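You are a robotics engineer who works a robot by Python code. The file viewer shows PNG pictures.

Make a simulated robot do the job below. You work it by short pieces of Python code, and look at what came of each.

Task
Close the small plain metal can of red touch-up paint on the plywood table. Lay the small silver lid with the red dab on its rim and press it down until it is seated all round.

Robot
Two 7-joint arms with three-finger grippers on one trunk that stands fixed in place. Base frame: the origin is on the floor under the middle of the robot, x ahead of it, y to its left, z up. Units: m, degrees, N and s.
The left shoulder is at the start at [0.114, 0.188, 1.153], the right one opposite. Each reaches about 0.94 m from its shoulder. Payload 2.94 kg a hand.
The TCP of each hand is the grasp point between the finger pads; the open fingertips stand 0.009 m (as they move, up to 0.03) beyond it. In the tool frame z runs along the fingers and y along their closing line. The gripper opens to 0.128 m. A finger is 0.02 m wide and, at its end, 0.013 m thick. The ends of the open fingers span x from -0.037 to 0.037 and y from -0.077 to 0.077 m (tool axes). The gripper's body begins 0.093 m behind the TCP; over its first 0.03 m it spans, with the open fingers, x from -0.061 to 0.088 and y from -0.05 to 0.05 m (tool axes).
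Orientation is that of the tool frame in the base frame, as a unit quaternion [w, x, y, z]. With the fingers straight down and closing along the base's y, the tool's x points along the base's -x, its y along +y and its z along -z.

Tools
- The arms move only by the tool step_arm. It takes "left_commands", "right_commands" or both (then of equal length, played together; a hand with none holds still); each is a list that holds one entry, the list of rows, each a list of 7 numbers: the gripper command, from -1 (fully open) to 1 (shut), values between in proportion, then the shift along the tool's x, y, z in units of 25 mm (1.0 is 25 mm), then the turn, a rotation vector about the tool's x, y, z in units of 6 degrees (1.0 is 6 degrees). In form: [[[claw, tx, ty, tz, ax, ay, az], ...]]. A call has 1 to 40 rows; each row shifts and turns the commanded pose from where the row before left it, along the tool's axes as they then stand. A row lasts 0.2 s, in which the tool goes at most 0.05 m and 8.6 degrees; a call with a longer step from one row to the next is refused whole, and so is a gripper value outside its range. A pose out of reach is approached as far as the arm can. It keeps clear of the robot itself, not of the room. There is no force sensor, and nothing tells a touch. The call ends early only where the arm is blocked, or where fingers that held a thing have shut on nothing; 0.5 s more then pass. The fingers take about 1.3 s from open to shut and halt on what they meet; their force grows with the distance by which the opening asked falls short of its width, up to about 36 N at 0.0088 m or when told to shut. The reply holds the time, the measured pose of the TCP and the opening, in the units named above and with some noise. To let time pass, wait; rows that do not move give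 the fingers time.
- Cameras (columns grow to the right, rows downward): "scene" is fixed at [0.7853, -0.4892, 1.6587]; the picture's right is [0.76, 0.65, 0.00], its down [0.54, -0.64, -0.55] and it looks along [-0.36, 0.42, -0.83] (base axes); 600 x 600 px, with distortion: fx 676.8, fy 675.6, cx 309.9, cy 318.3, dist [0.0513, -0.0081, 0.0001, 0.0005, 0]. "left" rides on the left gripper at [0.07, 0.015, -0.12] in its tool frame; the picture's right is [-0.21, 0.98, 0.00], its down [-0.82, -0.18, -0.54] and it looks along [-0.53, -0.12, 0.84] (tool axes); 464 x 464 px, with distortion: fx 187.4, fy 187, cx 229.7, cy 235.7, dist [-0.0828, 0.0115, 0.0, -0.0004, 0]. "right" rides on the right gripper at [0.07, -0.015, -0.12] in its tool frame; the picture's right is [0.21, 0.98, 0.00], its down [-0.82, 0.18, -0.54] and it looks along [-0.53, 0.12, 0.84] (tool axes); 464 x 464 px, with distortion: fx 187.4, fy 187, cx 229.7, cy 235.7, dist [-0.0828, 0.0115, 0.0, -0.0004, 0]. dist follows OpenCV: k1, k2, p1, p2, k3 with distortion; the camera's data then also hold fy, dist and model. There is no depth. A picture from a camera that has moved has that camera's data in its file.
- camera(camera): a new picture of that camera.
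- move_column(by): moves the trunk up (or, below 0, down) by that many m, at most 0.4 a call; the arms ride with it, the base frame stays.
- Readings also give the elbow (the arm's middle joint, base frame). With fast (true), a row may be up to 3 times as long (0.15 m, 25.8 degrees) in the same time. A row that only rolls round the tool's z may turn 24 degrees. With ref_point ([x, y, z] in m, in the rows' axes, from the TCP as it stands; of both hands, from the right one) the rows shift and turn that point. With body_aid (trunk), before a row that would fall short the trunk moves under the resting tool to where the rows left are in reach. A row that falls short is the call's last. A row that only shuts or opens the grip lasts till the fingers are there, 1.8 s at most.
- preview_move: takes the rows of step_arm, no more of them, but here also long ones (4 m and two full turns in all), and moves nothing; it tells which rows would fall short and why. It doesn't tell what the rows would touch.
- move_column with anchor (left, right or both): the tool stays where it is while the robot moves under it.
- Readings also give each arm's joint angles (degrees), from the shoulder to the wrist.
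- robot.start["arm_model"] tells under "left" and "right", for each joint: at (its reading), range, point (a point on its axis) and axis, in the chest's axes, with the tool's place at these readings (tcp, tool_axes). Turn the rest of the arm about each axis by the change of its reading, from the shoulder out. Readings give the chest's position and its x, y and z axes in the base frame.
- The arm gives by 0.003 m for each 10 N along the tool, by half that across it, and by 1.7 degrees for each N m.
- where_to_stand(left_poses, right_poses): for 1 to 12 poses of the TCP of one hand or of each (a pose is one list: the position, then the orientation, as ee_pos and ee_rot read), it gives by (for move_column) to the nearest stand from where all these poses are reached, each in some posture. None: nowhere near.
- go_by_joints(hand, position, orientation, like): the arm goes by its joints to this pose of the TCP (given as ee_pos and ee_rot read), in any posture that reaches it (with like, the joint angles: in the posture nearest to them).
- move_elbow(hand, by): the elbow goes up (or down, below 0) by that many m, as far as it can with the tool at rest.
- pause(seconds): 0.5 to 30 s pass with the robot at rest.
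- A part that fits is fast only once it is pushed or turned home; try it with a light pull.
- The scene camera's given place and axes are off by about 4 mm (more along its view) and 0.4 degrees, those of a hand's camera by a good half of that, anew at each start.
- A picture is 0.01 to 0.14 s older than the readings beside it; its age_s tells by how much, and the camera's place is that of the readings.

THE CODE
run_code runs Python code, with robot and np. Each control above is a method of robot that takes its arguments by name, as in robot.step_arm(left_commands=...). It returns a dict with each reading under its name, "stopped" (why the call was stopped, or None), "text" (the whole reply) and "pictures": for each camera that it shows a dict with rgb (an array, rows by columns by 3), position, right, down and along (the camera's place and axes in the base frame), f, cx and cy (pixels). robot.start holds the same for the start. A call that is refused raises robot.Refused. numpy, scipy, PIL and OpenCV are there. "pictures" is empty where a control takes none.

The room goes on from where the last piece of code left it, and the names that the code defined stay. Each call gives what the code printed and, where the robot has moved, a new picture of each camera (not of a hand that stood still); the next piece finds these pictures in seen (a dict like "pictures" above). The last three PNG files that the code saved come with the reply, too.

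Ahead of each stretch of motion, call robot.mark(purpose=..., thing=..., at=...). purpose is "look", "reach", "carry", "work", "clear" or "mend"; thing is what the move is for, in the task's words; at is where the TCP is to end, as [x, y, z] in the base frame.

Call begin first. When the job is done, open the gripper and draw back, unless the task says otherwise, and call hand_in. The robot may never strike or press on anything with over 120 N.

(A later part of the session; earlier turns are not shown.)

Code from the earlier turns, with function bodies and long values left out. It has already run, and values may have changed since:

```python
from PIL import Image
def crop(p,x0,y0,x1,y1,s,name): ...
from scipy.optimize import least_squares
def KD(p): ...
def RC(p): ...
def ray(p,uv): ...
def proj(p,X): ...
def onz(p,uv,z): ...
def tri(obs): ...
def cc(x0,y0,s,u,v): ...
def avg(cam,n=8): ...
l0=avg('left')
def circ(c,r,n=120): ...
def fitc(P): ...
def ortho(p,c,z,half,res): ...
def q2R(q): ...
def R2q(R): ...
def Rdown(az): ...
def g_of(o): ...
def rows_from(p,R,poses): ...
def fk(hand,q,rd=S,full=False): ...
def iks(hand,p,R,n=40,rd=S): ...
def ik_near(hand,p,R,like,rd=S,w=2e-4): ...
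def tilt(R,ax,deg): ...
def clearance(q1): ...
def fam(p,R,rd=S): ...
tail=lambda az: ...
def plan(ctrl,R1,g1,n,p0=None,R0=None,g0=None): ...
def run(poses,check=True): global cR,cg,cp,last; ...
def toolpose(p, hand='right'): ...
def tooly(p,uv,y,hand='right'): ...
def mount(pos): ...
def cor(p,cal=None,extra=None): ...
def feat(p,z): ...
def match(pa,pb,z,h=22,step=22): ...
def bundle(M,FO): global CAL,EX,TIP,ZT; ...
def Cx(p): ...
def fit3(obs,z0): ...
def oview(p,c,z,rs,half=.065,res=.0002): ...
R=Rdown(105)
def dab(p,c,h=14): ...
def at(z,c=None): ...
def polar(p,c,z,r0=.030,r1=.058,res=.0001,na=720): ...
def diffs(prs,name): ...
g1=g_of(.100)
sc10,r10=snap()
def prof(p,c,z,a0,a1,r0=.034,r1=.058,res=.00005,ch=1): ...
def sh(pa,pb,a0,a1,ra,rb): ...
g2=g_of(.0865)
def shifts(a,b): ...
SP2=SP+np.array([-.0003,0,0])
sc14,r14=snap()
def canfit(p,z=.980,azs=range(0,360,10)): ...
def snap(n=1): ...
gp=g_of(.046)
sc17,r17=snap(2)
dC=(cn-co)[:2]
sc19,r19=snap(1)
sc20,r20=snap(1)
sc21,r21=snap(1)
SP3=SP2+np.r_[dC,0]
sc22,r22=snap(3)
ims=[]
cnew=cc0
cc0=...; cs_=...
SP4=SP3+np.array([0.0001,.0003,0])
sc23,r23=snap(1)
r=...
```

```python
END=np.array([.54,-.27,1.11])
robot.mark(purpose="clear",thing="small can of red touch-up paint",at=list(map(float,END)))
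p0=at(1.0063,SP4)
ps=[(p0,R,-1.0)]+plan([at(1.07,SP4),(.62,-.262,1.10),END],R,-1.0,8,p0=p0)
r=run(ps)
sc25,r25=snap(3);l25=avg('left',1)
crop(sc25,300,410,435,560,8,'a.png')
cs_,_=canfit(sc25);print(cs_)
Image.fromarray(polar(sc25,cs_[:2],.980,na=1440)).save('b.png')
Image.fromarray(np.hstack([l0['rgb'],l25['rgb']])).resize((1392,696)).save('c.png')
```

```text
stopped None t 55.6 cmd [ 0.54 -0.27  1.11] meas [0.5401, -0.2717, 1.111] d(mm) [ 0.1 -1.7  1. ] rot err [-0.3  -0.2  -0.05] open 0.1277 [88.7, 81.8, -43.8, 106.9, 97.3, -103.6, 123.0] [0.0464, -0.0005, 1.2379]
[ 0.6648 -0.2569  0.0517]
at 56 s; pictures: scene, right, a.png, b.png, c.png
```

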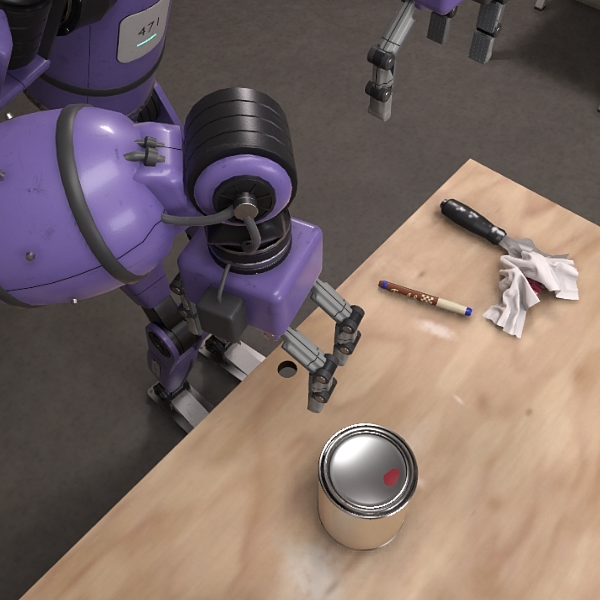

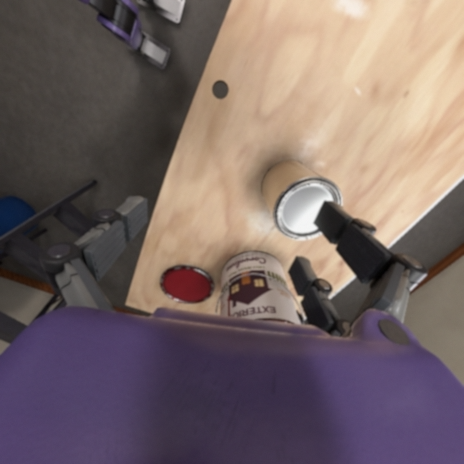

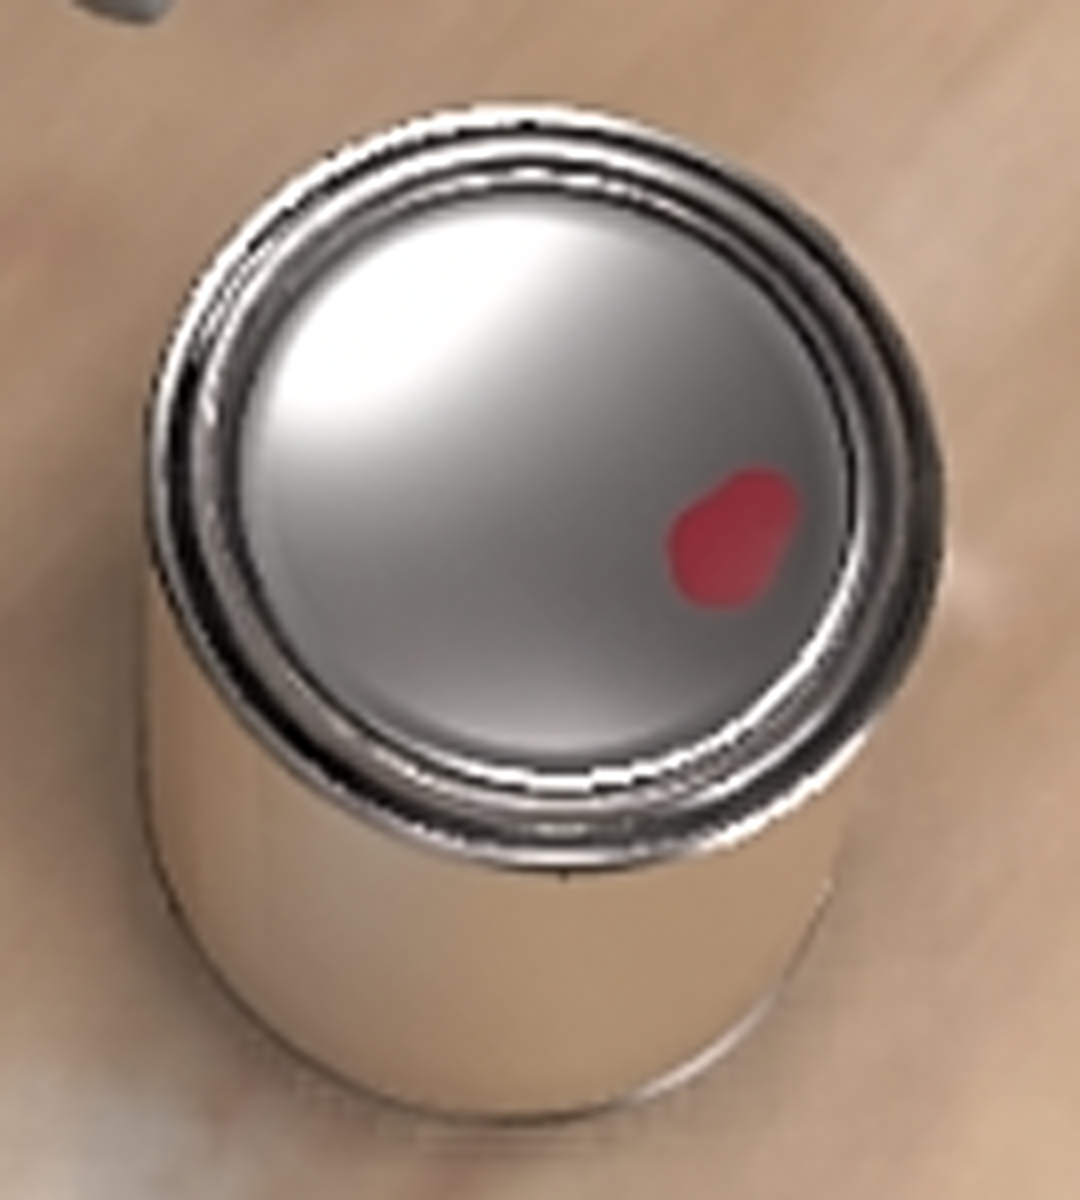

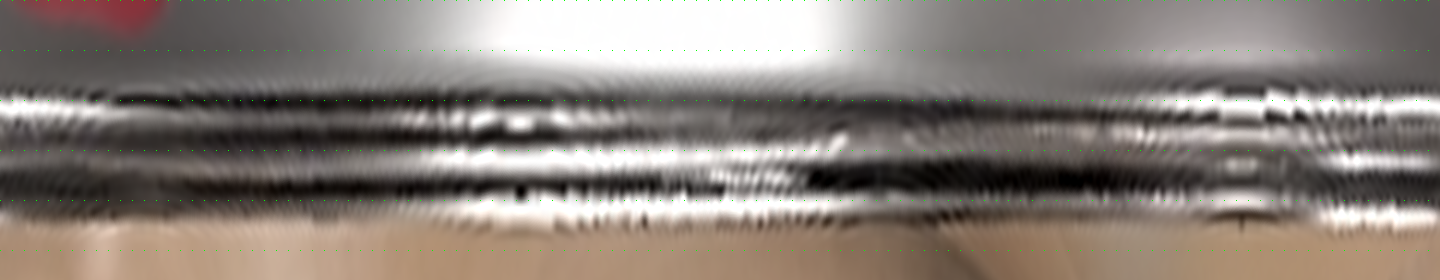

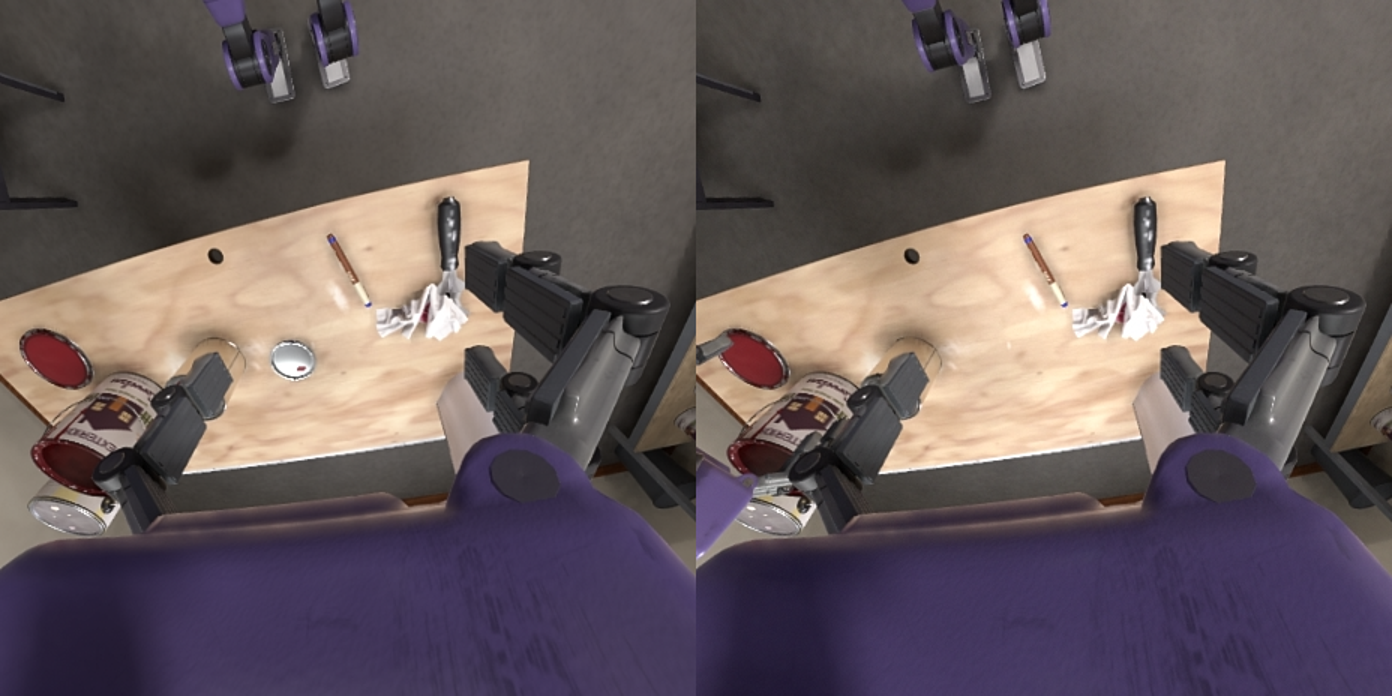

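Request:
hand_in()

```text
Handed in.
```

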